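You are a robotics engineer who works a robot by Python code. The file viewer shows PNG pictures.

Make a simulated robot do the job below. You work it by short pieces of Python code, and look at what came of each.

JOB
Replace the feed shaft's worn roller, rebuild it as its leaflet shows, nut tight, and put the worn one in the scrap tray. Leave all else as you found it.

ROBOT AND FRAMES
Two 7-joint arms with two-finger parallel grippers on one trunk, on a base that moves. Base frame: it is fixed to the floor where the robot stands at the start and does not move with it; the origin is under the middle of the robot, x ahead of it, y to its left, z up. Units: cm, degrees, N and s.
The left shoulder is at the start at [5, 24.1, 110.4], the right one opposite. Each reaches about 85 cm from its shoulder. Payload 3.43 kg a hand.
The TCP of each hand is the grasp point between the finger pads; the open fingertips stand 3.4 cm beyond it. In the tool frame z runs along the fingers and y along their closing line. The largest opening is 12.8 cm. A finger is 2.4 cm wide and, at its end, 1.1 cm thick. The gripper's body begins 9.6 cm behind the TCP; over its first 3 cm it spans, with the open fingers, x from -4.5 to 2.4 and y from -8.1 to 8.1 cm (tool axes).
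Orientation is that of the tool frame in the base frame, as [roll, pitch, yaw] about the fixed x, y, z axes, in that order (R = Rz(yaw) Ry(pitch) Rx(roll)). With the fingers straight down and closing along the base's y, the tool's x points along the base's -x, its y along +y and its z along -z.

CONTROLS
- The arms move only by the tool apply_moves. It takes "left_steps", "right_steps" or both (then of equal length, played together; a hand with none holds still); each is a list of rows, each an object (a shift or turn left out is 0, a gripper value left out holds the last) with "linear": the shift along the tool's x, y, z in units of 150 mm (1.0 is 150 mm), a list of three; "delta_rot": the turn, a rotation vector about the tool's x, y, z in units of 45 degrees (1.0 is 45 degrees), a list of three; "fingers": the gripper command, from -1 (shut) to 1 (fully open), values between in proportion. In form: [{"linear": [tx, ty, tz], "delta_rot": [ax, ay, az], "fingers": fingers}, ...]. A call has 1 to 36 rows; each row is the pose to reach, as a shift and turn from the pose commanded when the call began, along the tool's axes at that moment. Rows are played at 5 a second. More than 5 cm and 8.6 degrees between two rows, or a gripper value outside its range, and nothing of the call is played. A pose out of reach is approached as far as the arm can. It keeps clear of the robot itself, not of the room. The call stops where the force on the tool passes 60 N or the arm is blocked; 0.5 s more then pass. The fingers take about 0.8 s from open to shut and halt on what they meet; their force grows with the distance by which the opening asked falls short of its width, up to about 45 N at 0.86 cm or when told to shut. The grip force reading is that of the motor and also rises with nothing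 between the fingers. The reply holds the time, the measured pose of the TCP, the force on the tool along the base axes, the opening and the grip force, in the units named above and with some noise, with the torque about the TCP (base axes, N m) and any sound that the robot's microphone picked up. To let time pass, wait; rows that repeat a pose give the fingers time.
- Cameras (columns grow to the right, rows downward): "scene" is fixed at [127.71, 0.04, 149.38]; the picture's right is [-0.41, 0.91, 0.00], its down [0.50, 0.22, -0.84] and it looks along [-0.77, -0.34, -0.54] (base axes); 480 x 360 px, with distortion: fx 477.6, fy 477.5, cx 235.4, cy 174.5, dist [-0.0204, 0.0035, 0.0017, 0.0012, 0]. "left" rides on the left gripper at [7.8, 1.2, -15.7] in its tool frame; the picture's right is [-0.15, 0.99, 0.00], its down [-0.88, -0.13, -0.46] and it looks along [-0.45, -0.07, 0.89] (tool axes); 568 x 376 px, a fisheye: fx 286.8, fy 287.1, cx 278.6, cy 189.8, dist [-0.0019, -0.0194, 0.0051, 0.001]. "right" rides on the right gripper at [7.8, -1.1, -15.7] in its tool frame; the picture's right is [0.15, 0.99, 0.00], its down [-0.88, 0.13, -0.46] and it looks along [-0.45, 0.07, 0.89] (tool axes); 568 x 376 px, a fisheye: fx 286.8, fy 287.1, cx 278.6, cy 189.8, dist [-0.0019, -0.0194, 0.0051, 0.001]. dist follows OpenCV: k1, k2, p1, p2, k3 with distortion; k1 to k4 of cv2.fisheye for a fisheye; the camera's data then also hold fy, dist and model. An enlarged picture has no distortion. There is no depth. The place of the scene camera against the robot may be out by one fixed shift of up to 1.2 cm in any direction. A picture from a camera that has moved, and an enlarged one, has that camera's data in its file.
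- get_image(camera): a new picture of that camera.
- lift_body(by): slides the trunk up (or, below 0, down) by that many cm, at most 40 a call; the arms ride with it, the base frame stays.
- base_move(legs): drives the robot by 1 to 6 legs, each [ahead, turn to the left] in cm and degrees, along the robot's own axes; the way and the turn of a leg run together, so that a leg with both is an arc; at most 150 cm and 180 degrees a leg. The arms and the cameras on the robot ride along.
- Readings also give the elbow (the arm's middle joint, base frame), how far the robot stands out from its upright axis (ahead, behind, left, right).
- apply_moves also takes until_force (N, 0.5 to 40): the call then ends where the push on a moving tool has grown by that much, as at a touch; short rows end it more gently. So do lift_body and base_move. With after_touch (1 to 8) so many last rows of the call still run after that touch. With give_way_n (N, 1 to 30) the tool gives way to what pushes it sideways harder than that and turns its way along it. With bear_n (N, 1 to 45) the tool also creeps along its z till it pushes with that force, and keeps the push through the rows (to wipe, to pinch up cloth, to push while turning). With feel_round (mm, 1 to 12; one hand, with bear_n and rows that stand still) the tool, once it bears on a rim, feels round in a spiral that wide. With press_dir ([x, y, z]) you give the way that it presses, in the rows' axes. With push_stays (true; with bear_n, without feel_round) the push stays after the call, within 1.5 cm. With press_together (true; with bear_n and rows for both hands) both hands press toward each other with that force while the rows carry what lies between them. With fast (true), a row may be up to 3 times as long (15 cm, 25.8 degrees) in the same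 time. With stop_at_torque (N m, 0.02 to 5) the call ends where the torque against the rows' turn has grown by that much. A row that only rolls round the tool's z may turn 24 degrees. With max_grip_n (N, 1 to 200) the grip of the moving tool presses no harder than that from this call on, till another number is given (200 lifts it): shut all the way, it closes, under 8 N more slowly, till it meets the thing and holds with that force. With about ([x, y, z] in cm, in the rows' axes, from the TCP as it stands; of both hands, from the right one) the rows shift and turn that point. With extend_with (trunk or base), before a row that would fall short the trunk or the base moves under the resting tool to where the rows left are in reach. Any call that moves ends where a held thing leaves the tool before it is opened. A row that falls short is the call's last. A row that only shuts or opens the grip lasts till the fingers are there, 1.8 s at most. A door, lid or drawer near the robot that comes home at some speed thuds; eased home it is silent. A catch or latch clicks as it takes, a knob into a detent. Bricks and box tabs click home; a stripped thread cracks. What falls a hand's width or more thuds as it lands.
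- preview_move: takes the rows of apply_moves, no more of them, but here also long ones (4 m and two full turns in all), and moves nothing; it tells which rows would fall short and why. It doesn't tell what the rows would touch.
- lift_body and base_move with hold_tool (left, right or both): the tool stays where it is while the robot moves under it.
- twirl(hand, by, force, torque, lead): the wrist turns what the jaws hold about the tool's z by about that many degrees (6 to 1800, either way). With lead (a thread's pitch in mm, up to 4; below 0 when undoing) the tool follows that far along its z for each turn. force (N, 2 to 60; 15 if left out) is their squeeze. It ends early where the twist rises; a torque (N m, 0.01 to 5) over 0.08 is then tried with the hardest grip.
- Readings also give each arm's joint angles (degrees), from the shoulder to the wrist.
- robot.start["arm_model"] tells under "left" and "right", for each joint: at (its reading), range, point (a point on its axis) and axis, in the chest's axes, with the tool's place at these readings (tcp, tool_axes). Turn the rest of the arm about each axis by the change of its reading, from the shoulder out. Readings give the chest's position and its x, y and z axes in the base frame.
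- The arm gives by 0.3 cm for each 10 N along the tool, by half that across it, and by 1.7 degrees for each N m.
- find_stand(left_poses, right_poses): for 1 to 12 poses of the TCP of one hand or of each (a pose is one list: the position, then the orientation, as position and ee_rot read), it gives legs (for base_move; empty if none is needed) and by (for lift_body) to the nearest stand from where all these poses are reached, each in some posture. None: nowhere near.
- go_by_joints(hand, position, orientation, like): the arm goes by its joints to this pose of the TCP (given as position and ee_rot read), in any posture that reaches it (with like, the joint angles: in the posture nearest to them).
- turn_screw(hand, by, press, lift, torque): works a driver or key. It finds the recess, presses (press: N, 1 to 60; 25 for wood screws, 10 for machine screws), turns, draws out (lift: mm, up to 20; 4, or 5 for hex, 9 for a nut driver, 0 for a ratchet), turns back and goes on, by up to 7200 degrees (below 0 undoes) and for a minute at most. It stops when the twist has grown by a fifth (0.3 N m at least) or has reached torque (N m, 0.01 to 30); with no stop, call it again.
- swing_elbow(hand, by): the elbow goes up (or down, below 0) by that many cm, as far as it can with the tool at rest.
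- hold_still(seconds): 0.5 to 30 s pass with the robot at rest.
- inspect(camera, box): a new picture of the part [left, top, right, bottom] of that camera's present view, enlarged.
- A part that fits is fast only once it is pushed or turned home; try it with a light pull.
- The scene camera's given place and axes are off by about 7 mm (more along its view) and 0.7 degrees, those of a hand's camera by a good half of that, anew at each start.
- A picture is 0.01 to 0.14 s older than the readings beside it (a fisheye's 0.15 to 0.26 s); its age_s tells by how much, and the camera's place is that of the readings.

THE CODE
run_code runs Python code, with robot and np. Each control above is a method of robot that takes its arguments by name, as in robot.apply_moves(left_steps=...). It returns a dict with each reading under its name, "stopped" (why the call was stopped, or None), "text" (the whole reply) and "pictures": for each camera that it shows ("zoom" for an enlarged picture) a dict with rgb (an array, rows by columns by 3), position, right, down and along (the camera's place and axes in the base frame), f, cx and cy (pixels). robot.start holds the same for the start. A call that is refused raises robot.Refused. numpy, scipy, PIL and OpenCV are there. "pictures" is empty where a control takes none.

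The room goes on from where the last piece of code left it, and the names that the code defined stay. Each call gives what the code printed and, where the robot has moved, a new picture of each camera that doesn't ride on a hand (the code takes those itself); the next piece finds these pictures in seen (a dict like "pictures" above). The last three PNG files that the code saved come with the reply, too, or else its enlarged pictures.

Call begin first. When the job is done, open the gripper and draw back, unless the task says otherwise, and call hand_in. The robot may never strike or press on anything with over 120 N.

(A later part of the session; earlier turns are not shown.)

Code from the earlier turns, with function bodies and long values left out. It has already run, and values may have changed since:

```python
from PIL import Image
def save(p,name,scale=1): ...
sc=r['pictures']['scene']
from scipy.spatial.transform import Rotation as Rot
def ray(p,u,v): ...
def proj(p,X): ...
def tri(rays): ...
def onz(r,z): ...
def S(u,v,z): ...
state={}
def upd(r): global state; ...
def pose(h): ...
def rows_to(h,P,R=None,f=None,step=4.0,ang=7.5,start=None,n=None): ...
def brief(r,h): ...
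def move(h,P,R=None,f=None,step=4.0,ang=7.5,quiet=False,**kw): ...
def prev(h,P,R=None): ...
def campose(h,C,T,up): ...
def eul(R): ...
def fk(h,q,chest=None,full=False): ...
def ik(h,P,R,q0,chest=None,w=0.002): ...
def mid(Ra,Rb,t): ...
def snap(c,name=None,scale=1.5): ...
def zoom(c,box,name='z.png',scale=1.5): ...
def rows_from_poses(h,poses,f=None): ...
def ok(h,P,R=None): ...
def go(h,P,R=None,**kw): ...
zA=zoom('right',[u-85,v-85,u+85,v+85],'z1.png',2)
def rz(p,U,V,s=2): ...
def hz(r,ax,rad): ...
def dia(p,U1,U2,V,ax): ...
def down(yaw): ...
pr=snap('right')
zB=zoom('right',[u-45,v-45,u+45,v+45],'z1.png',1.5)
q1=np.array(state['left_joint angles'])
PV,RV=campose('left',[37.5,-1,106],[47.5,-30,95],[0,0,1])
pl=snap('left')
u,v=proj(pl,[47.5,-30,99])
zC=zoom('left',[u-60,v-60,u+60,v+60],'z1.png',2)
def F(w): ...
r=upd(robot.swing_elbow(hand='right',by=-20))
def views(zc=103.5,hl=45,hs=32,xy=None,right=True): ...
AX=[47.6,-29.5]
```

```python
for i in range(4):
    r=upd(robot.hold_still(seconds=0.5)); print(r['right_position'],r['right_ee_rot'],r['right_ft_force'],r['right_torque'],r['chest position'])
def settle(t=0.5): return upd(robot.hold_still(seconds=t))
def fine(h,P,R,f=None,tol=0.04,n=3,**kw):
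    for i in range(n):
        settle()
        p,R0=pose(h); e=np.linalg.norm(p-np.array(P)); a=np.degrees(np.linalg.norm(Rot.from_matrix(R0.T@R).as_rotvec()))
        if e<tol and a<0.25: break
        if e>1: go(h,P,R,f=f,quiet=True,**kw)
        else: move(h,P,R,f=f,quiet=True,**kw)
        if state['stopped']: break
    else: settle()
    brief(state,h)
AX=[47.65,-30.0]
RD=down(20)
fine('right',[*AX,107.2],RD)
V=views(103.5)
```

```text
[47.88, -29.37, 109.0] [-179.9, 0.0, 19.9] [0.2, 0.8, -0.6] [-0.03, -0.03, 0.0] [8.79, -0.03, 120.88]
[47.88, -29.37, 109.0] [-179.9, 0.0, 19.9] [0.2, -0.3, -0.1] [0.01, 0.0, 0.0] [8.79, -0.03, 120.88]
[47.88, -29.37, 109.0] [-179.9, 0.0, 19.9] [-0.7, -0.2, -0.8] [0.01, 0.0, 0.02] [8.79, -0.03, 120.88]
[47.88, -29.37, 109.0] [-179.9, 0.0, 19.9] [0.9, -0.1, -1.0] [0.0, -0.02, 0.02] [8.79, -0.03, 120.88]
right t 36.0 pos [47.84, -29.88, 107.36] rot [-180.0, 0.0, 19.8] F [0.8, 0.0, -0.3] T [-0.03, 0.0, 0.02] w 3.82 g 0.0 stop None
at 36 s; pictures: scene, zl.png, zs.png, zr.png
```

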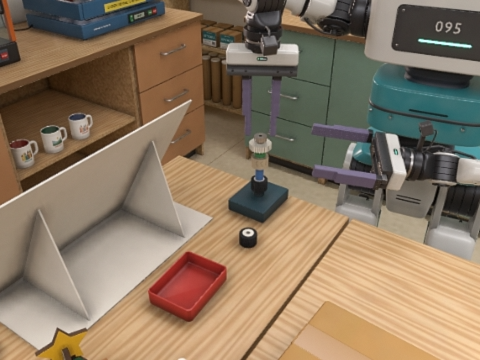

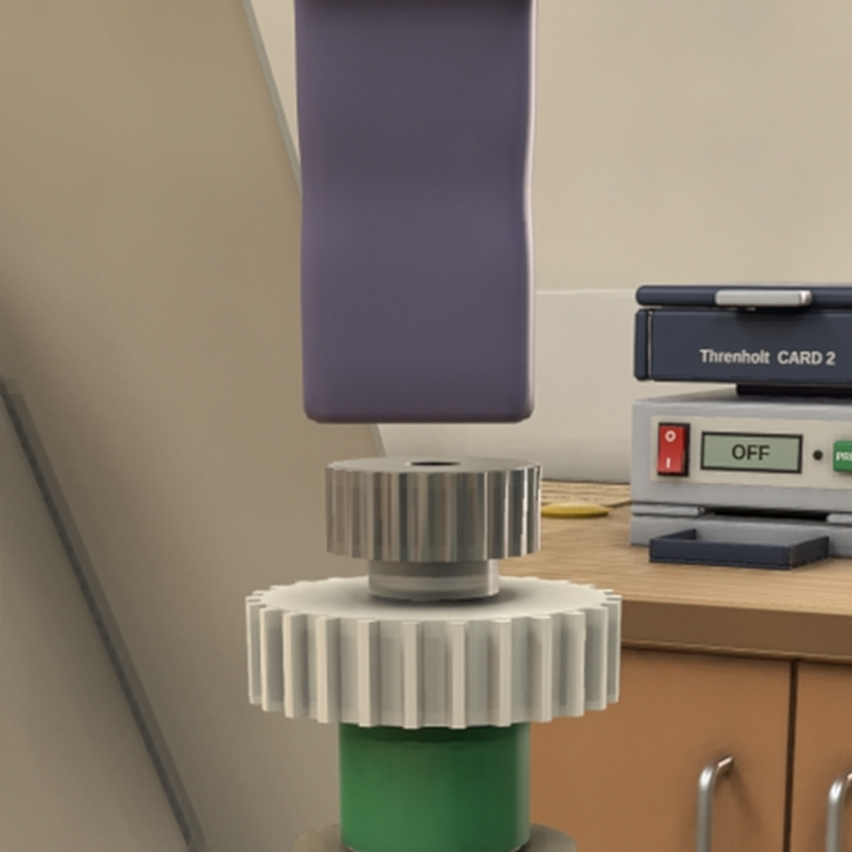

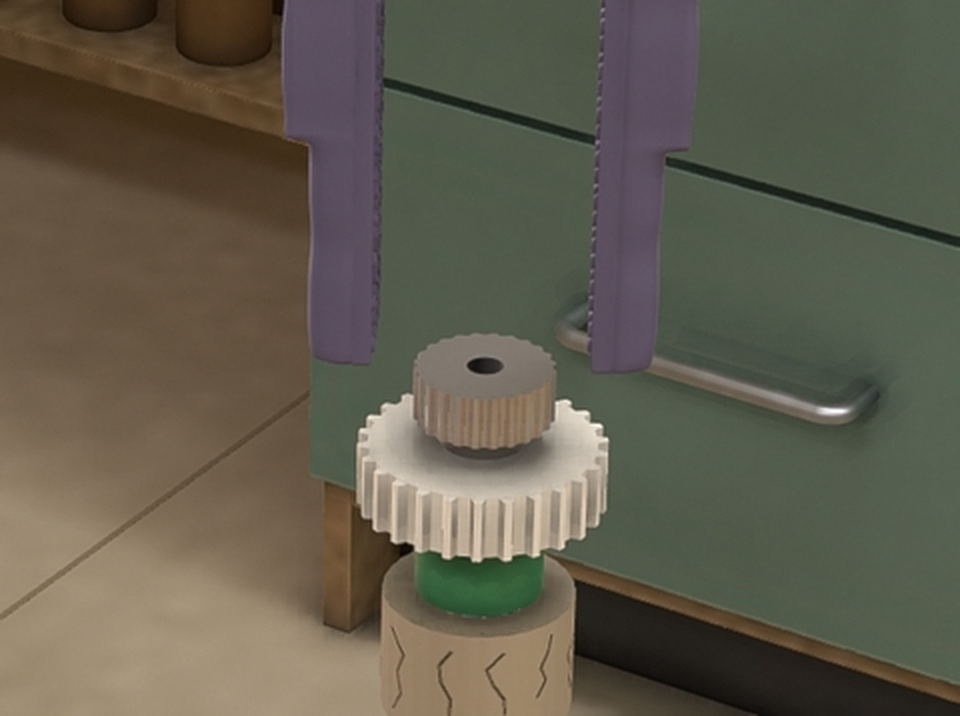

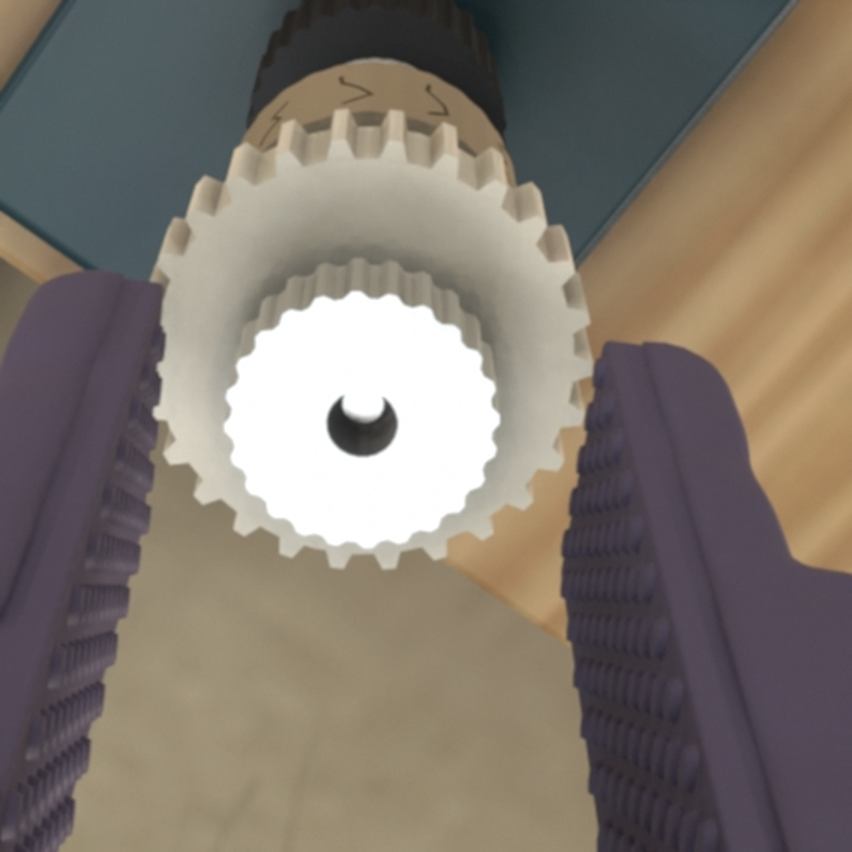

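```python
def rel(h,d=(0,0,0),rv=(0,0,0),n=1,hold=0,f=None,**kw):
    p0,R0=pose(h)
    dl=R0.T@np.array(d,float); rl=R0.T@np.array(rv,float)
    rows=[]
    for i in list(range(1,n+1))+[n]*hold:
        row={'linear':list(map(float,dl*i/n/15)),'delta_rot':list(map(float,rl*i/n/45))}
        if f is not None: row['fingers']=float(f)
        rows.append(row)
    return upd(robot.apply_moves(**{h+'_steps':rows},**kw))
print(state['right_position'],state['right_joint angles'])
for d in [(0,0,0),(0,0,0),(-0.2,0,0),(-0.2,0,0),(0,0,1),(0,0,-1),(0.2,0,0),(0,0.2,0),(0,-0.2,0)]:
    r=rel('right',d,hold=2); a=r['right_position']; settle(); print(d,a,state['right_position'],state['right_ee_rot'],state['right_joint angles'],state['chest position'])
```

```text
[47.84, -29.88, 107.36] [-49.4, 116.8, 60.9, 115.7, -71.0, 89.9, 28.0]
(0, 0, 0) [47.83, -29.89, 107.36] [47.83, -29.89, 107.36] [-180.0, 0.0, 19.8] [-49.4, 116.8, 60.9, 115.7, -71.0, 89.9, 28.0] [8.85, -0.0, 121.0]
(0, 0, 0) [47.83, -29.89, 107.36] [47.83, -29.89, 107.36] [-180.0, 0.0, 19.8] [-49.4, 116.8, 60.9, 115.7, -71.0, 89.9, 28.0] [8.85, -0.0, 121.0]
(-0.2, 0, 0) [47.62, -29.99, 107.29] [47.63, -30.0, 107.3] [-180.0, 0.0, 19.8] [-49.3, 116.5, 60.8, 116.3, -71.1, 89.8, 28.3] [8.85, -0.0, 121.0]
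(-0.2, 0, 0) [47.3, -30.05, 107.37] [47.3, -30.05, 107.37] [-180.0, 0.0, 19.8] [-49.0, 116.0, 60.7, 116.8, -71.2, 90.0, 28.5] [8.85, -0.0, 121.0]
(0, 0, 1) [47.19, -30.12, 108.32] [47.19, -30.11, 108.32] [-180.0, 0.0, 19.8] [-47.8, 116.4, 61.1, 116.2, -70.0, 91.1, 28.2] [8.85, -0.0, 121.0]
(0, 0, -1) [47.24, -30.01, 107.26] [47.25, -30.01, 107.28] [-180.0, 0.0, 19.8] [-48.5, 116.1, 60.3, 116.8, -71.0, 89.9, 28.4] [8.85, -0.0, 121.0]
(0.2, 0, 0) [47.44, -30.05, 107.3] [47.44, -30.05, 107.3] [-180.0, 0.0, 19.8] [-48.6, 116.4, 60.2, 116.4, -71.0, 89.8, 28.1] [8.85, -0.0, 121.0]
(0, 0.2, 0) [47.41, -29.85, 107.31] [47.4, -29.85, 107.31] [-180.0, 0.0, 19.8] [-48.7, 116.7, 60.2, 116.4, -70.8, 89.6, 28.5] [8.85, -0.0, 121.0]
(0, -0.2, 0) [47.42, -30.07, 107.44] [47.42, -30.07, 107.45] [-180.0, 0.0, 19.8] [-48.5, 116.4, 60.1, 116.4, -70.9, 89.7, 28.1] [8.85, -0.0, 121.0]
at 47 s; pictures: scene
```

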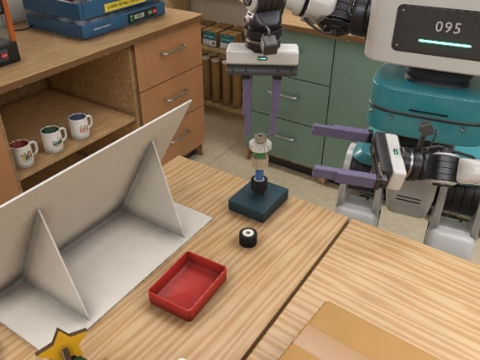

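```python
def fine(h,P,R,f=None,tol=0.07,n=7,ztol=0.12,quiet=False):
    P=np.array(P,float)
    p,R0=pose(h)
    if np.linalg.norm(p-P)>0.6 or np.degrees(np.linalg.norm(Rot.from_matrix(R0.T@R).as_rotvec()))>2:
        go(h,P,R,f=f,quiet=True,step=2.0); 
        if state['stopped']: brief(state,h); return
        settle()
    for i in range(n):
        p,R0=pose(h); e=P-p; rv=np.degrees(Rot.from_matrix(R@R0.T).as_rotvec())
        if np.linalg.norm(e[:2])<tol and abs(e[2])<ztol and np.linalg.norm(rv)<0.35: break
        rel(h,e*0.6,rv*0.6,hold=2,f=f)
        if state['stopped']: break
    if not quiet: brief(state,h)
AX=[47.64,-29.93]
fine('right',[*AX,107.2],RD)
fine('right',[*AX,105.45],RD)
V=views(102.8)
```

```text
right t 51.6 pos [47.62, -30.06, 107.26] rot [179.9, 0.0, 19.9] F [0.2, -0.9, -0.3] T [-0.02, -0.01, -0.02] w 3.82 g 0.1 stop None
right t 52.8 pos [47.64, -29.89, 105.5] rot [179.9, 0.0, 19.9] F [-0.2, 0.3, -0.1] T [0.0, -0.03, 0.02] w 3.82 g 0.0 stop None
at 53 s; pictures: scene, zl.png, zs.png, zr.png
```

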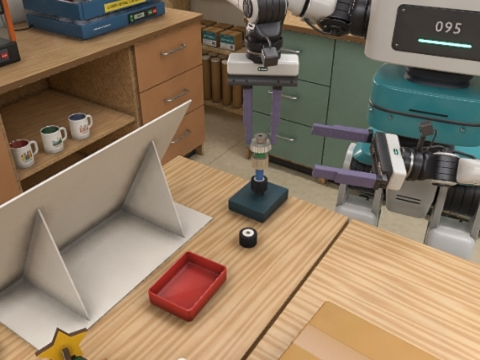

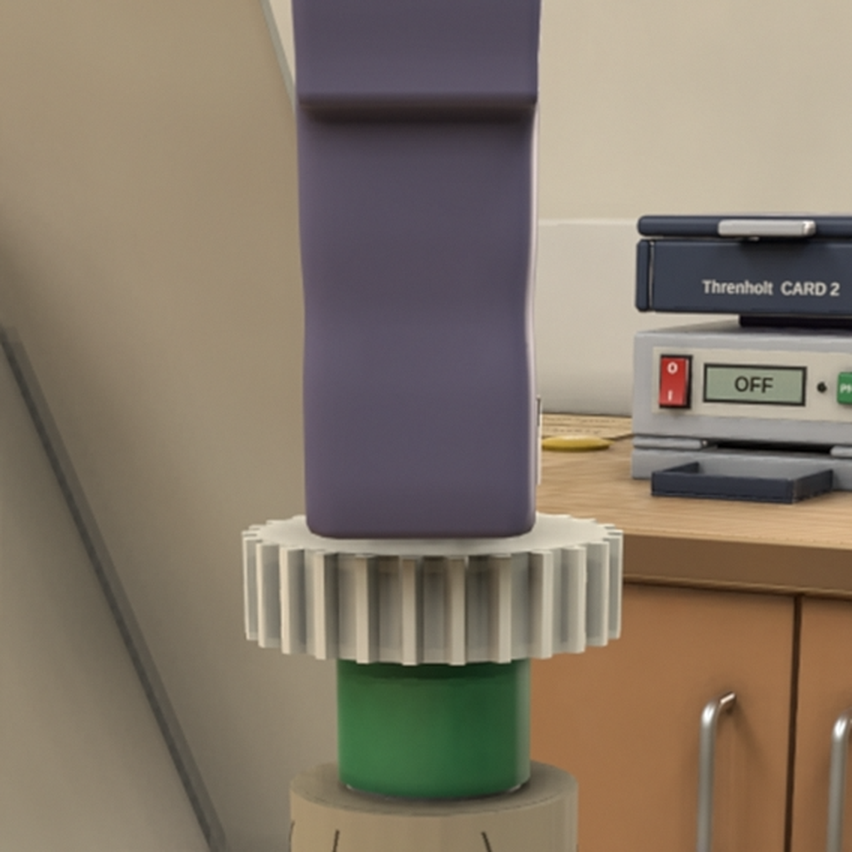

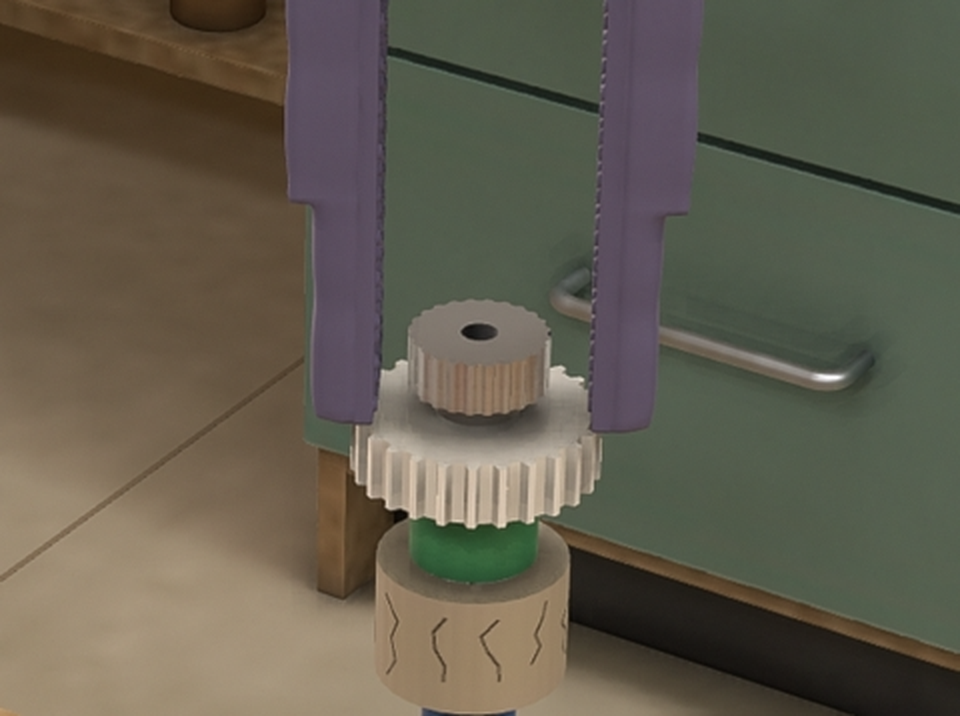

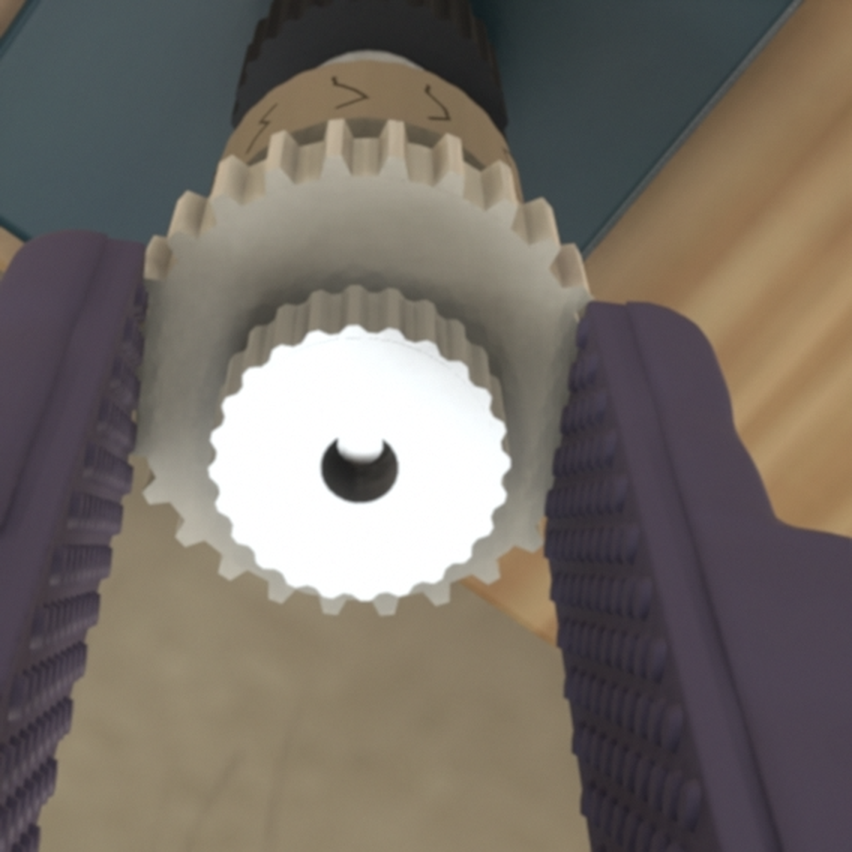

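```python
tx=RD[:,0]; ty=RD[:,1]
rel('right',-0.12*tx+0.1*ty,hold=2); brief(state,'right')
rel('right',f=-1,hold=3,max_grip_n=15); settle(); brief(state,'right')
rel('right',f=-1,hold=2,max_grip_n=200); settle(1); brief(state,'right')
p=snap('left',False); u,v=proj(p,[*AX,94]); BOXW=[u-80,v-80,u+80,v+80]
b0=zoom('left',BOXW,'z1.png',1.5)
for i in range(4):
    r=rel('right',rv=(0,0,2.0),hold=3,stop_at_torque=0.5); brief(r,'right')
    if r['stopped']: break
settle()
b1=zoom('left',BOXW,'z2.png',1.5)
```

```text
right t 53.4 pos [47.59, -30.05, 105.49] rot [179.9, 0.0, 19.9] F [-0.7, 0.6, 0.5] T [-0.01, 0.0, 0.0] w 3.82 g 0.0 stop None
right t 56.1 pos [47.59, -30.05, 105.5] rot [179.9, 0.0, 19.9] F [-0.5, -0.5, -0.3] T [-0.02, 0.0, 0.02] w 2.48 g 12.6 stop None
right t 57.8 pos [47.59, -30.05, 105.5] rot [179.9, 0.0, 19.9] F [0.2, -0.2, -0.2] T [0.0, 0.01, -0.03] w 2.44 g 43.1 stop None
right t 59.1 pos [47.59, -30.05, 105.5] rot [-180.0, 0.0, 21.4] F [0.6, 1.0, -0.4] T [-0.01, -0.04, -0.22] w 2.44 g 41.9 stop None
right t 60.0 pos [47.59, -30.05, 105.5] rot [180.0, 0.0, 23.7] F [-0.1, -0.6, -0.5] T [-0.01, 0.02, -0.21] w 2.41 g 42.0 stop None
right t 60.9 pos [47.59, -30.04, 105.5] rot [179.9, 0.0, 25.8] F [-0.2, -0.7, 0.9] T [0.0, 0.0, -0.14] w 2.41 g 42.4 stop None
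right t 61.8 pos [47.6, -30.04, 105.5] rot [179.9, 0.0, 27.7] F [0.2, -0.1, -0.7] T [-0.01, 0.05, -0.13] w 2.39 g 42.0 stop None
at 62 s; pictures: scene, z1.png, z2.png
```

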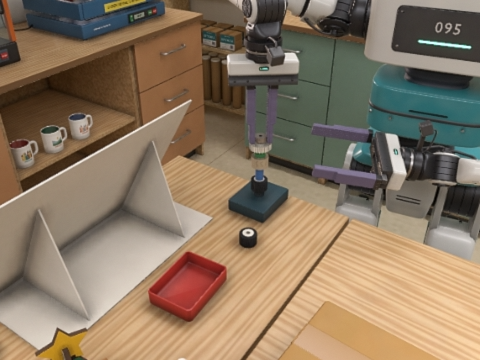

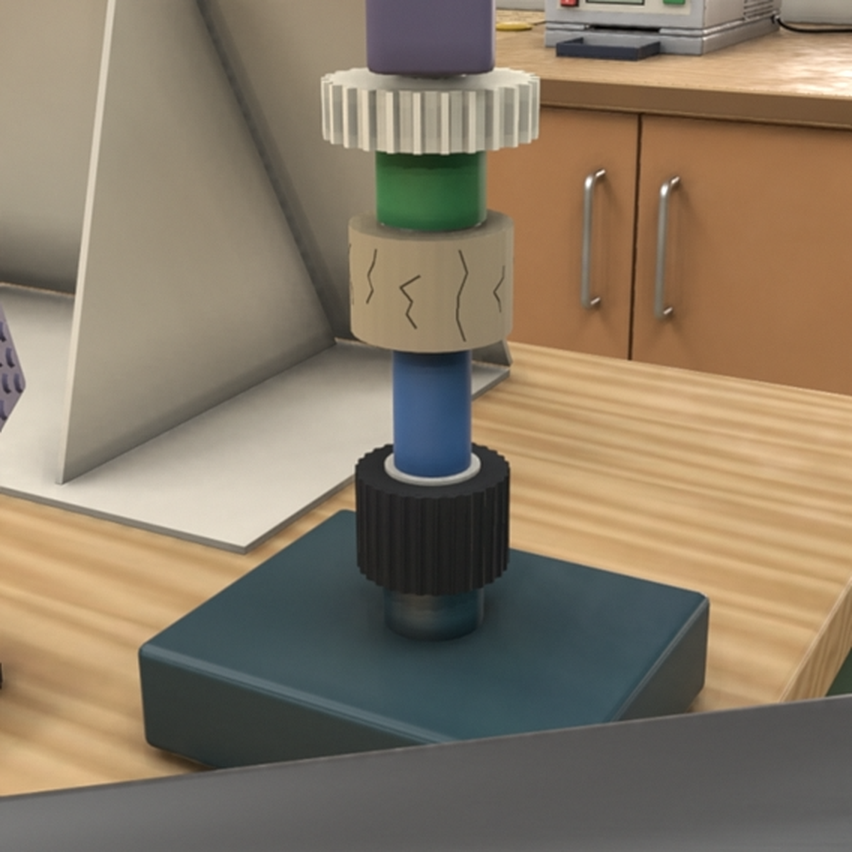

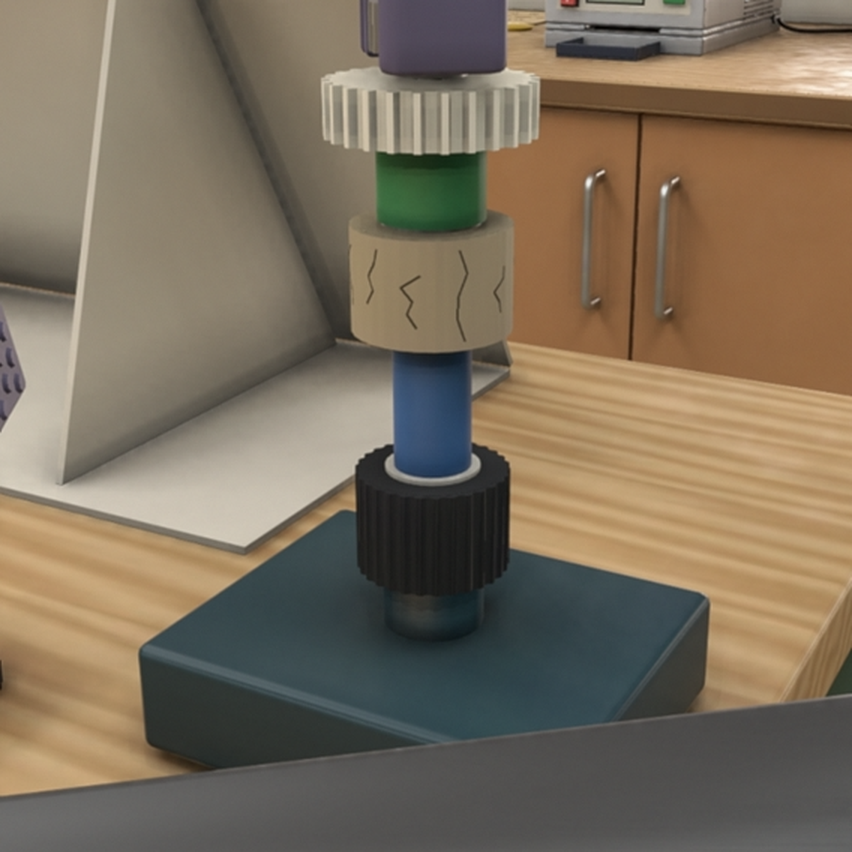

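```python
p=snap('right',False); u,v=proj(p,[*AX,103.2]); BOXN=[u-45,v-45,u+45,v+45]
ims=[zoom('right',BOXN,None)['rgb']]
for i in range(8):
    r=rel('right',(0,0,0.001),rv=(0,0,4.0),hold=3,stop_at_torque=0.5); brief(r,'right')
    if i in (0,2,7): ims.append(zoom('right',BOXN,None)['rgb'])
    if r['stopped']: break
Image.fromarray(np.vstack([np.hstack(ims[:2]),np.hstack(ims[2:4])]).astype(np.uint8)).save('z1.png')
```

```text
right t 63.2 pos [47.59, -30.04, 105.5] rot [180.0, 0.0, 32.0] F [0.0, -1.5, -0.4] T [-0.02, 0.01, -0.09] w 2.37 g 40.5 stop None
right t 64.1 pos [47.59, -30.03, 105.5] rot [180.0, 0.1, 35.6] F [-0.3, 0.1, 0.6] T [0.02, 0.0, -0.29] w 2.35 g 39.8 stop None
right t 65.0 pos [47.59, -30.03, 105.5] rot [179.9, -0.1, 39.5] F [-0.6, -0.1, -0.5] T [-0.02, 0.01, -0.25] w 2.35 g 40.5 stop None
right t 65.9 pos [47.59, -30.03, 105.5] rot [179.9, 0.0, 43.6] F [-0.4, 0.5, -0.9] T [0.0, -0.01, -0.24] w 2.35 g 40.2 stop None
right t 66.8 pos [47.59, -30.03, 105.5] rot [179.9, 0.0, 47.6] F [1.3, -3.1, 0.7] T [-0.01, 0.02, -0.23] w 2.34 g 40.5 stop None
right t 67.7 pos [47.59, -30.03, 105.5] rot [179.8, 0.1, 51.9] F [0.2, -0.5, 0.5] T [0.02, 0.0, -0.1] w 2.34 g 40.3 stop None
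right t 68.6 pos [47.59, -30.03, 105.5] rot [179.9, 0.0, 55.9] F [0.2, -1.9, -0.5] T [0.02, 0.02, -0.09] w 2.34 g 40.2 stop None
right t 69.5 pos [47.59, -30.03, 105.5] rot [179.9, 0.0, 59.8] F [0.5, -0.2, -0.2] T [0.0, 0.04, -0.04] w 2.34 g 40.7 stop None
at 70 s; pictures: scene, z1.png
```

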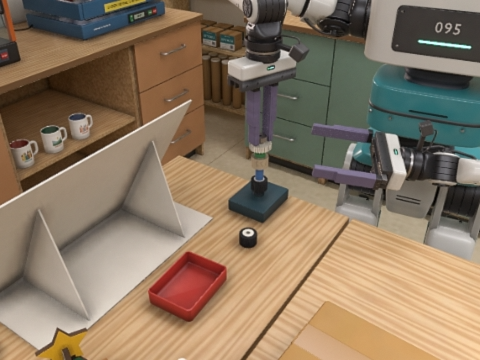

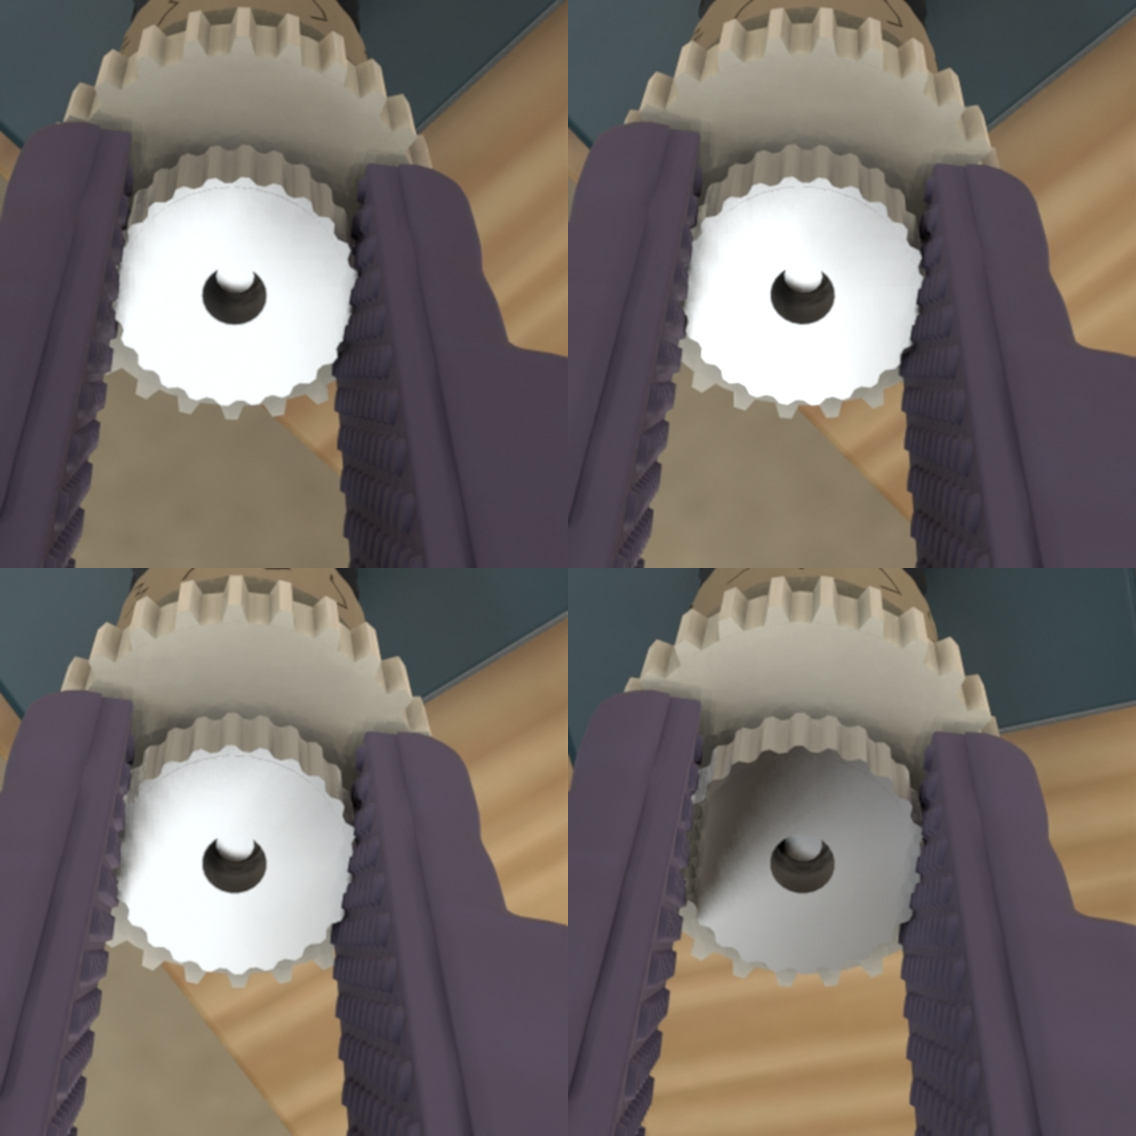

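```python
p=snap('left',False); u,v=proj(p,[*AX,103]); BOXT=[u-40,v-40,u+40,v+40]
r=upd(robot.twirl(hand='right',by=-360,force=15,lead=-1.0)); print(r['text'])
t1=zoom('left',BOXT,'z1.png',1.5)
t2=zoom('right',BOXN,'z2.png',1.2)
```

```text
clock: 103.1
left_position: [42.67, -16.71, 100.37]
left_ee_rot: [49.1, -78.8, 59.3]
left_ft_force: [0.9, -0.4, -0.3]
left_mean force: [-0.06, -0.01, 0.06]
left_torque: [0.01, -0.04, 0.01]
left_width: 12.82
left_grasp_force: 0.0
left_joint angles: [58.9, 22.5, -107.5, 113.4, -72.2, -35.1, -47.0]
left_elbow: [38.68, 33.87, 104.9]
right_position: [47.56, -29.95, 105.6]
right_ee_rot: [-179.4, 0.2, 60.2]
right_ft_force: [0.0, 0.9, 0.3]
right_mean force: [0.02, -0.1, -0.12]
right_torque: [0.02, -0.01, -0.01]
right_width: 3.81
right_grasp_force: 0.0
right_joint angles: [-27.6, 129.8, 27.9, 116.6, -59.8, 70.7, -20.0]
right_elbow: [25.11, -47.18, 138.5]
trunk travel left (down, up): [-38.0, 2.1]
robot x, y, heading: [9.24, 0.08, -0.0]
stands out: [45.7, 28.0, 40.4, 54.8]
chest position: [8.83, -0.02, 120.85]
chest axes: [[1.0, 0.0, 0.0], [0.0, 1.0, 0.0], [0.0, 0.0, 1.0]]
fingers rolled: -360.0
strokes: 4
at 103 s; pictures: scene, z1.png, z2.png
```

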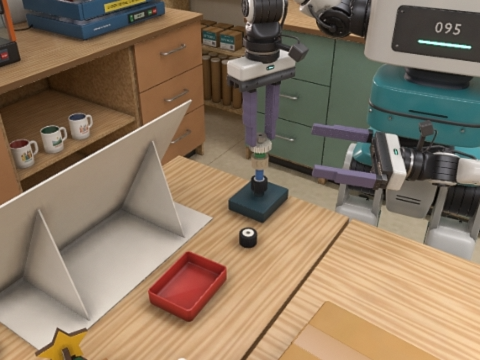

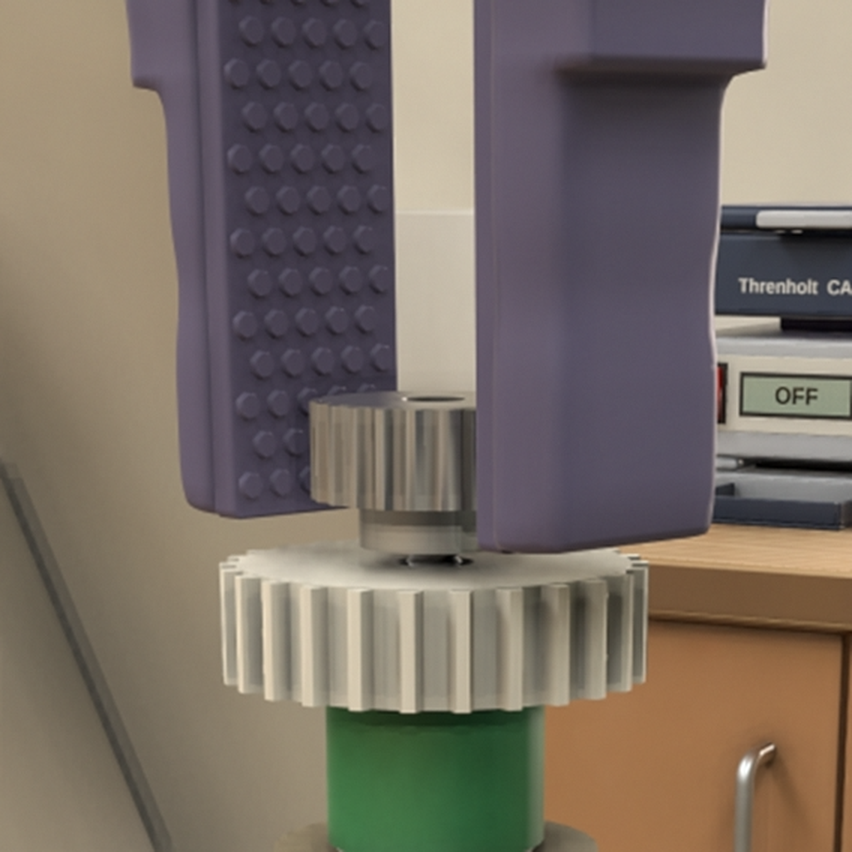

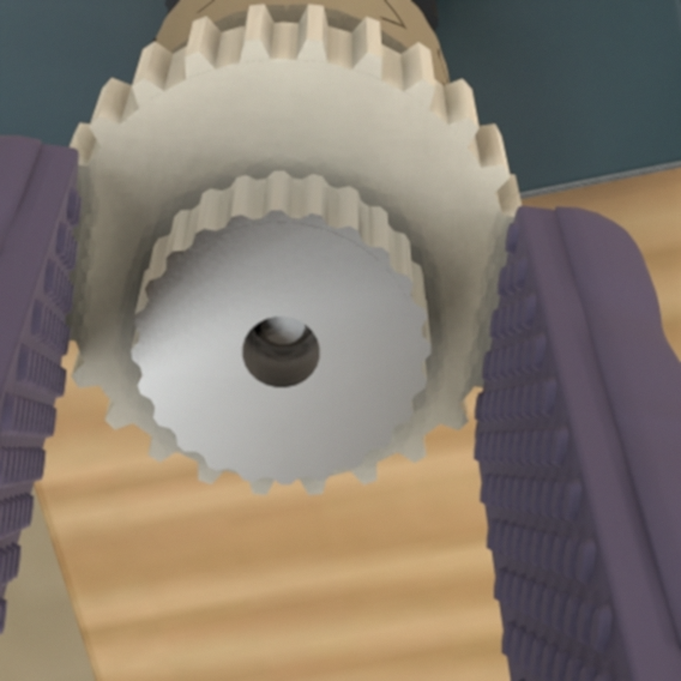

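```python
import datetime
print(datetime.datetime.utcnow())
def tw(by,**kw):
    r=upd(robot.twirl(hand='right',by=by,**kw)); brief(r,'right')
    L=r['text'].split('\n'); i=[k for k,l in enumerate(L) if l.startswith('chest axes')][0]; print(L[i+1:]); return r
r=tw(-1440,force=15,lead=-1.0)
t1=zoom('left',BOXT,'z1.png',1.5)
t2=zoom('right',BOXN,'z2.png',1.2)
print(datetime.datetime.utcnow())
```

```text
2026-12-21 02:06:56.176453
right t 165.4 pos [47.57, -30.0, 105.8] rot [-179.7, -0.8, -159.6] F [0.2, -0.3, 0.8] T [0.02, -0.01, -0.02] w 3.81 g 0.0 stop None
['fingers rolled: -860.0', 'strokes: 6']
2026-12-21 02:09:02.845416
at 165 s; pictures: scene, z1.png, z2.png
```

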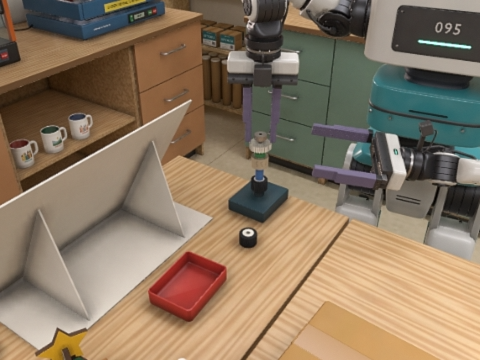

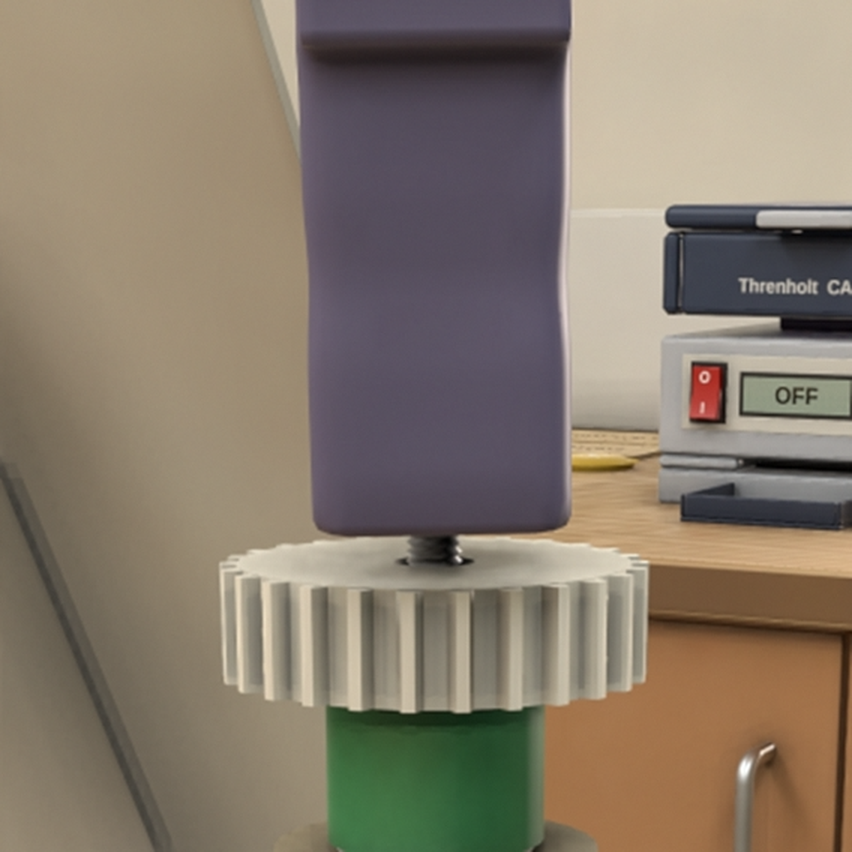

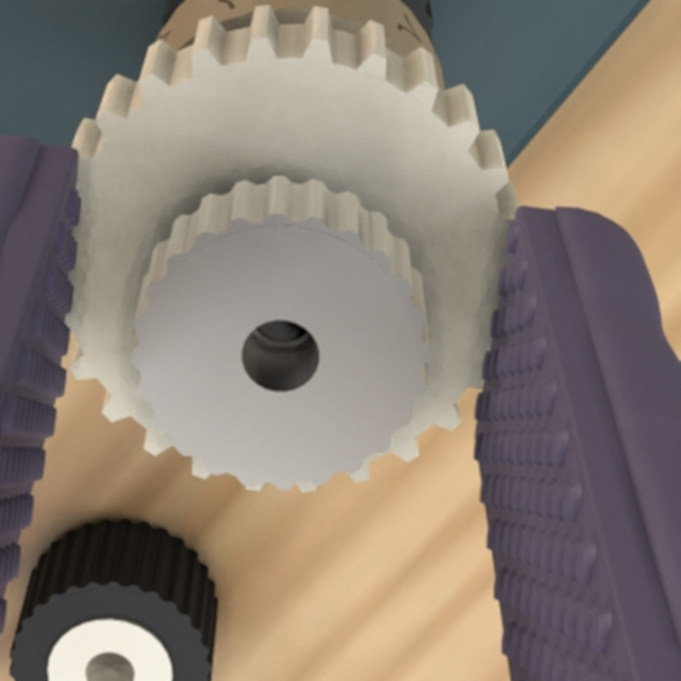

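```python
r=tw(-1080,force=15,lead=-1.0); print(r['right_joint angles'])
t1=zoom('left',BOXT,'z1.png',1.2)
t2=zoom('right',BOXN,'z2.png',1.0)
```

```text
right t 195.3 pos [47.69, -29.92, 106.33] rot [-179.4, -0.8, -159.1] F [-0.8, -0.4, -0.8] T [-0.02, 0.02, -0.03] w 2.4 g 12.5 stop it has come off its thread and is still held
['fingers rolled: -360.0', 'strokes: 3', 'stopped: it has come off its thread and is still held']
[-33.6, 125.0, 38.4, 116.1, -64.5, 78.3, -156.6]
at 195 s; pictures: scene, z1.png, z2.png
```

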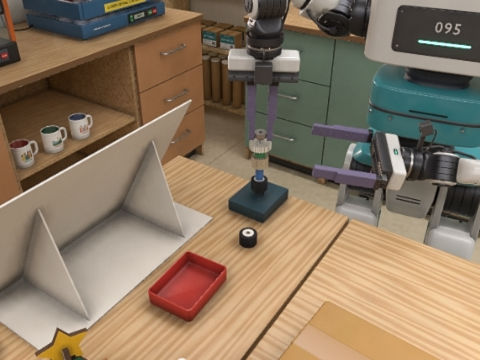

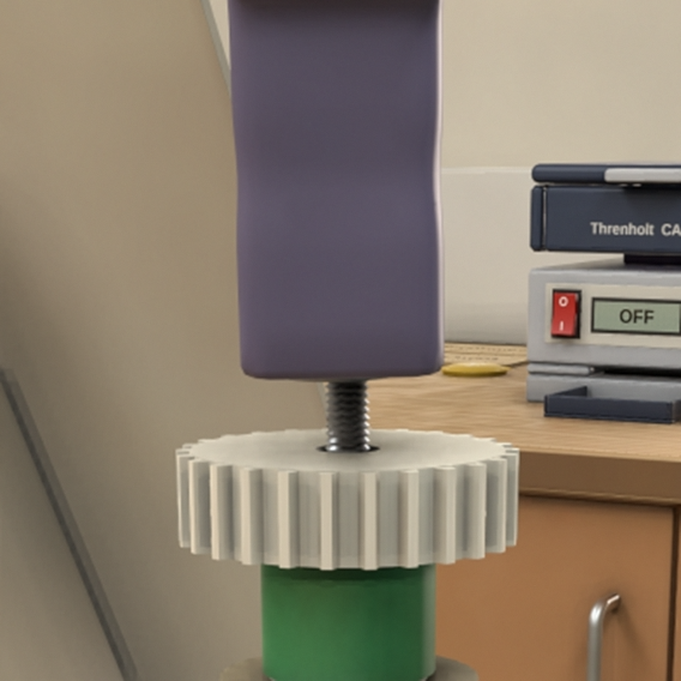

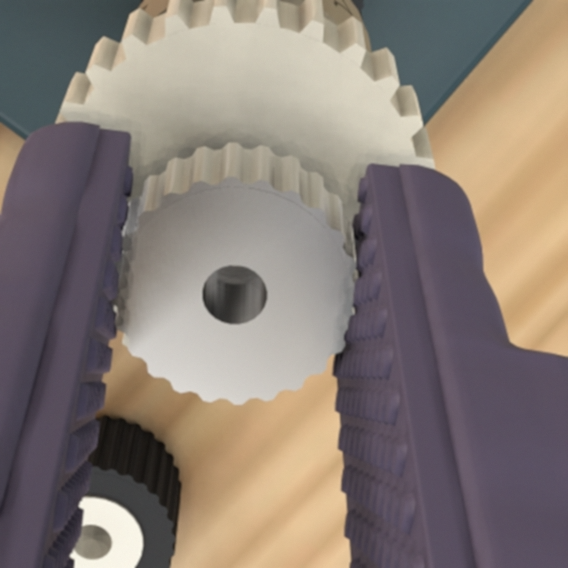

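```python
rel('right',(0,0,1.8),n=6,hold=1,until_force=5); brief(state,'right')
t1=zoom('left',BOXT,'z1.png',1.2)
def turn_to(h,P,yaw0,yaw1,step=15):
    n=max(1,int(np.ceil(abs(yaw1-yaw0)/7.5)))
    p0,R0=pose(h); P=np.array(P,float)
    poses=[(p0+(P-p0)*i/n,down(yaw0+(yaw1-yaw0)*i/n)) for i in range(1,n+1)]
    rows=rows_from_poses(h,poses)
    t=robot.preview_move(**{h+'_steps':rows})['text']
    if 'every row' not in t: raise RuntimeError(t)
    r=upd(robot.apply_moves(**{h+'_steps':rows})); brief(r,h)
turn_to('right',[*AX,108.3],201,110)
t2=zoom('left',[BOXT[0],BOXT[1]-10,BOXT[2],BOXT[3]-10],'z2.png',1.5)
turn_to('right',[*AX,108.3],110,20)
fine('right',[*AX,108.3],RD)
t3=zoom('left',[BOXT[0],BOXT[1]-10,BOXT[2],BOXT[3]-10],'z3.png',1.5)
print(state['right_joint angles'])
```

```text
right t 196.8 pos [47.61, -29.89, 108.15] rot [-179.5, -0.8, -159.1] F [0.9, -0.1, -1.1] T [0.0, 0.02, 0.0] w 2.34 g 42.8 stop None
right t 199.8 pos [47.71, -29.91, 108.28] rot [179.9, 0.2, 110.0] F [-0.2, 0.8, -1.0] T [0.02, 0.01, 0.02] w 2.34 g 42.8 stop None
right t 202.6 pos [47.51, -29.95, 108.4] rot [179.9, -0.1, 19.9] F [0.5, 0.3, -1.0] T [-0.01, 0.0, -0.02] w 2.34 g 41.8 stop None
right t 204.0 pos [47.61, -29.95, 108.24] rot [-180.0, 0.0, 20.1] F [0.4, 0.2, 0.0] T [0.02, -0.03, -0.01] w 2.34 g 42.4 stop None
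[-21.1, 135.0, 23.2, 115.3, -52.9, 69.7, 16.1]
at 204 s; pictures: scene, z1.png, z2.png, z3.png
```

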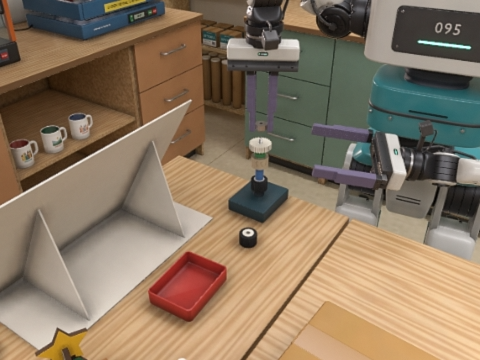

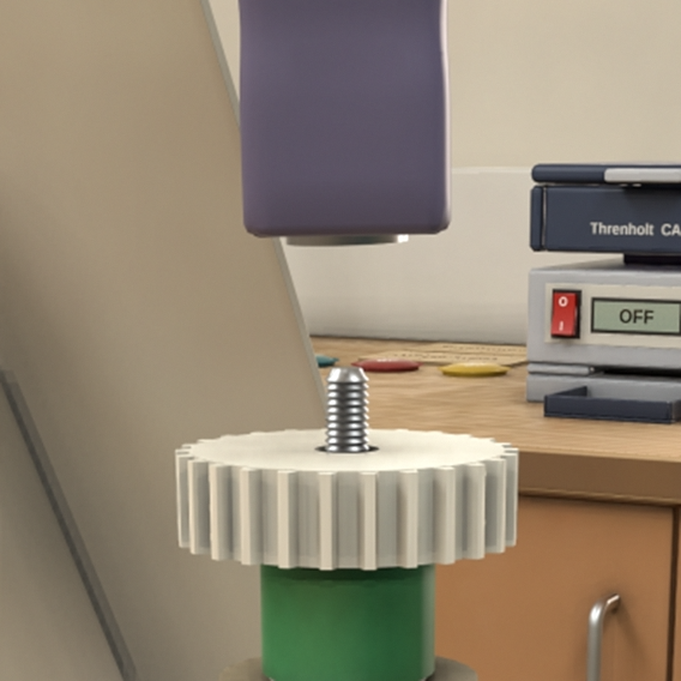

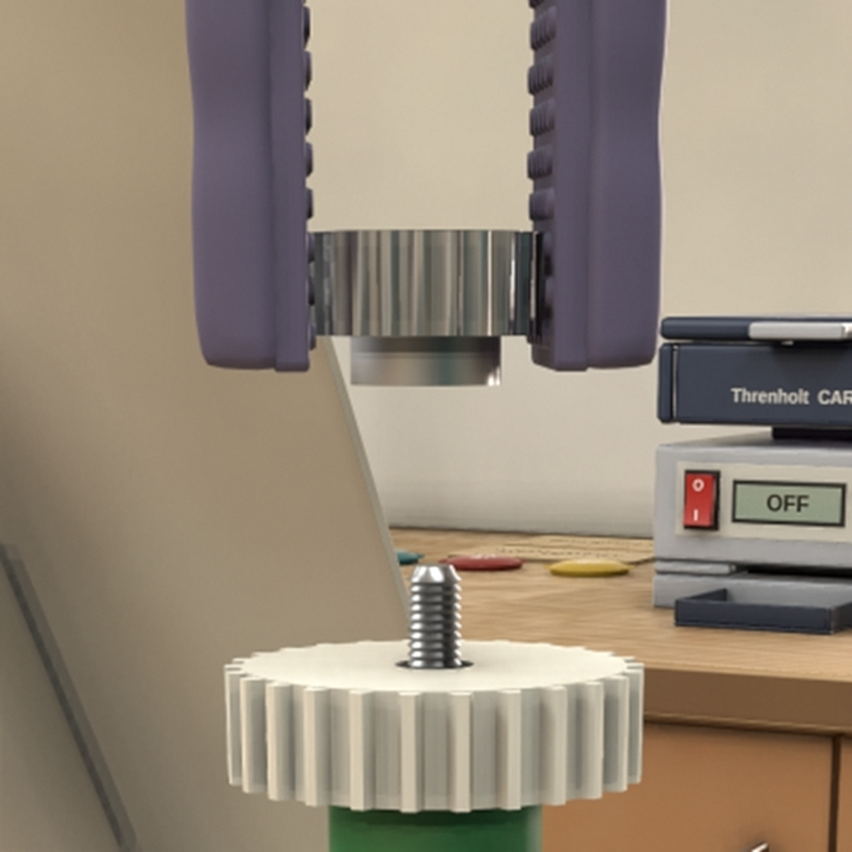

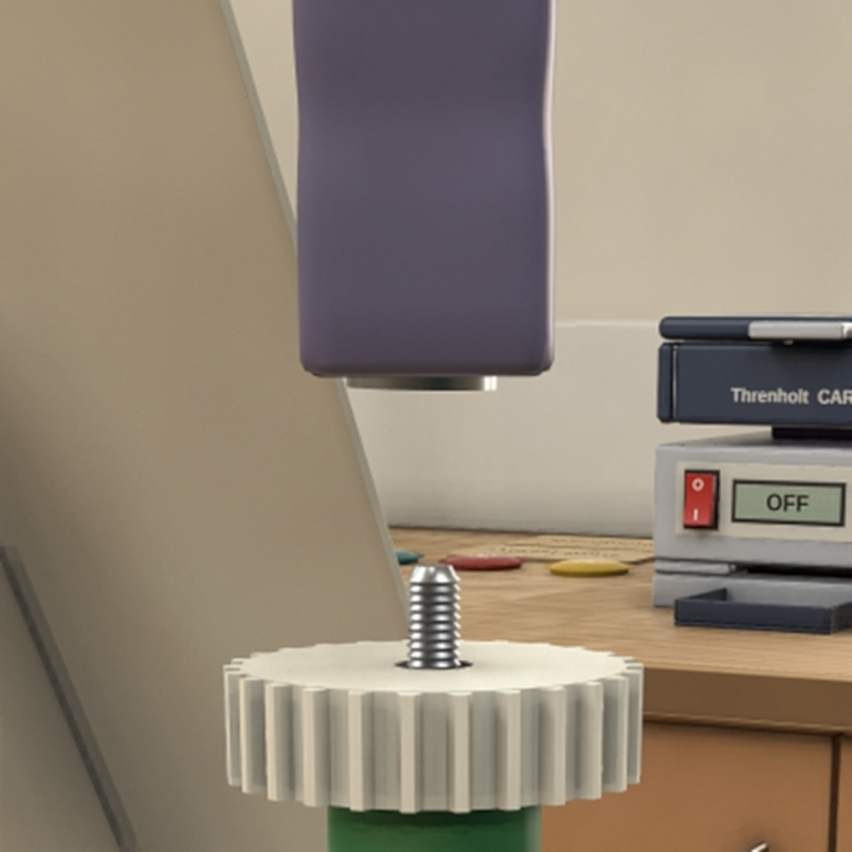

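```python
SP={'gear':[60.8,-18.3],'nut':[66.2,-19.3],'green':[65.7,-26.0],'worn':[71.3,-21]}
for k,s in SP.items():
    print(k,ik('right',np.array([*s,89.0]),RD,[70,30,-60,70,-110,100,10]))
go('right',[60,-26,108.3],RD)
go('right',[*SP['nut'],96],RD); print(state['right_joint angles'],state['right_elbow'],state['chest position'])
settle()
pr=snap('right'); pl=snap('left')
```

```text
gear (array([  62.58,   30.5 ,  -63.02,   83.62, -114.88,   98.57,   25.61]), np.float64(0.0004001483658006017), 16.426617696962637)
nut (array([  67.28,   24.35,  -63.78,   66.05, -115.55,   95.67,   15.62]), np.float64(0.00012319124871947837), 19.326139676808552)
green (array([  65.95,   32.64,  -62.18,   68.6 , -113.95,   95.19,    9.91]), np.float64(6.638831589981659e-05), 19.81072724299804)
worn (array([  72.97,   16.13,  -64.73,   42.94, -115.9 ,   91.25,    2.85]), np.float64(0.0012040904614738779), 23.75099009956375)
right t 205.3 pos [60.0, -25.97, 108.16] rot [-180.0, 0.1, 20.2] F [0.2, -0.2, -1.3] T [0.01, -0.01, 0.0] w 2.34 g 43.1 stop None
right hand would fall short: row 2, 3 (row 2: joint 1, 2 at its end (1 is at the shoulder); short by 2.3 cm and 0.0 degrees; another posture of the arm reaches the last pose; with extend_with the robot looks for a place from which the rows are in reach)
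Traceback (most recent call last):
  File "code34", line 6, in <module>
    go('right',[*SP['nut'],96],RD); print(state['right_joint angles'],state['right_elbow'],state['chest position'])
    ~~^^^^^^^^^^^^^^^^^^^^^^^^^^^^
  File "code12", line 8, in go
    if not ok(h,P,R): raise RuntimeError('not in reach')
                      ^^^^^^^^^^^^^^^^^^^^^^^^^^^^^^^^^^
RuntimeError: not in reach
at 205 s; pictures: scene
```

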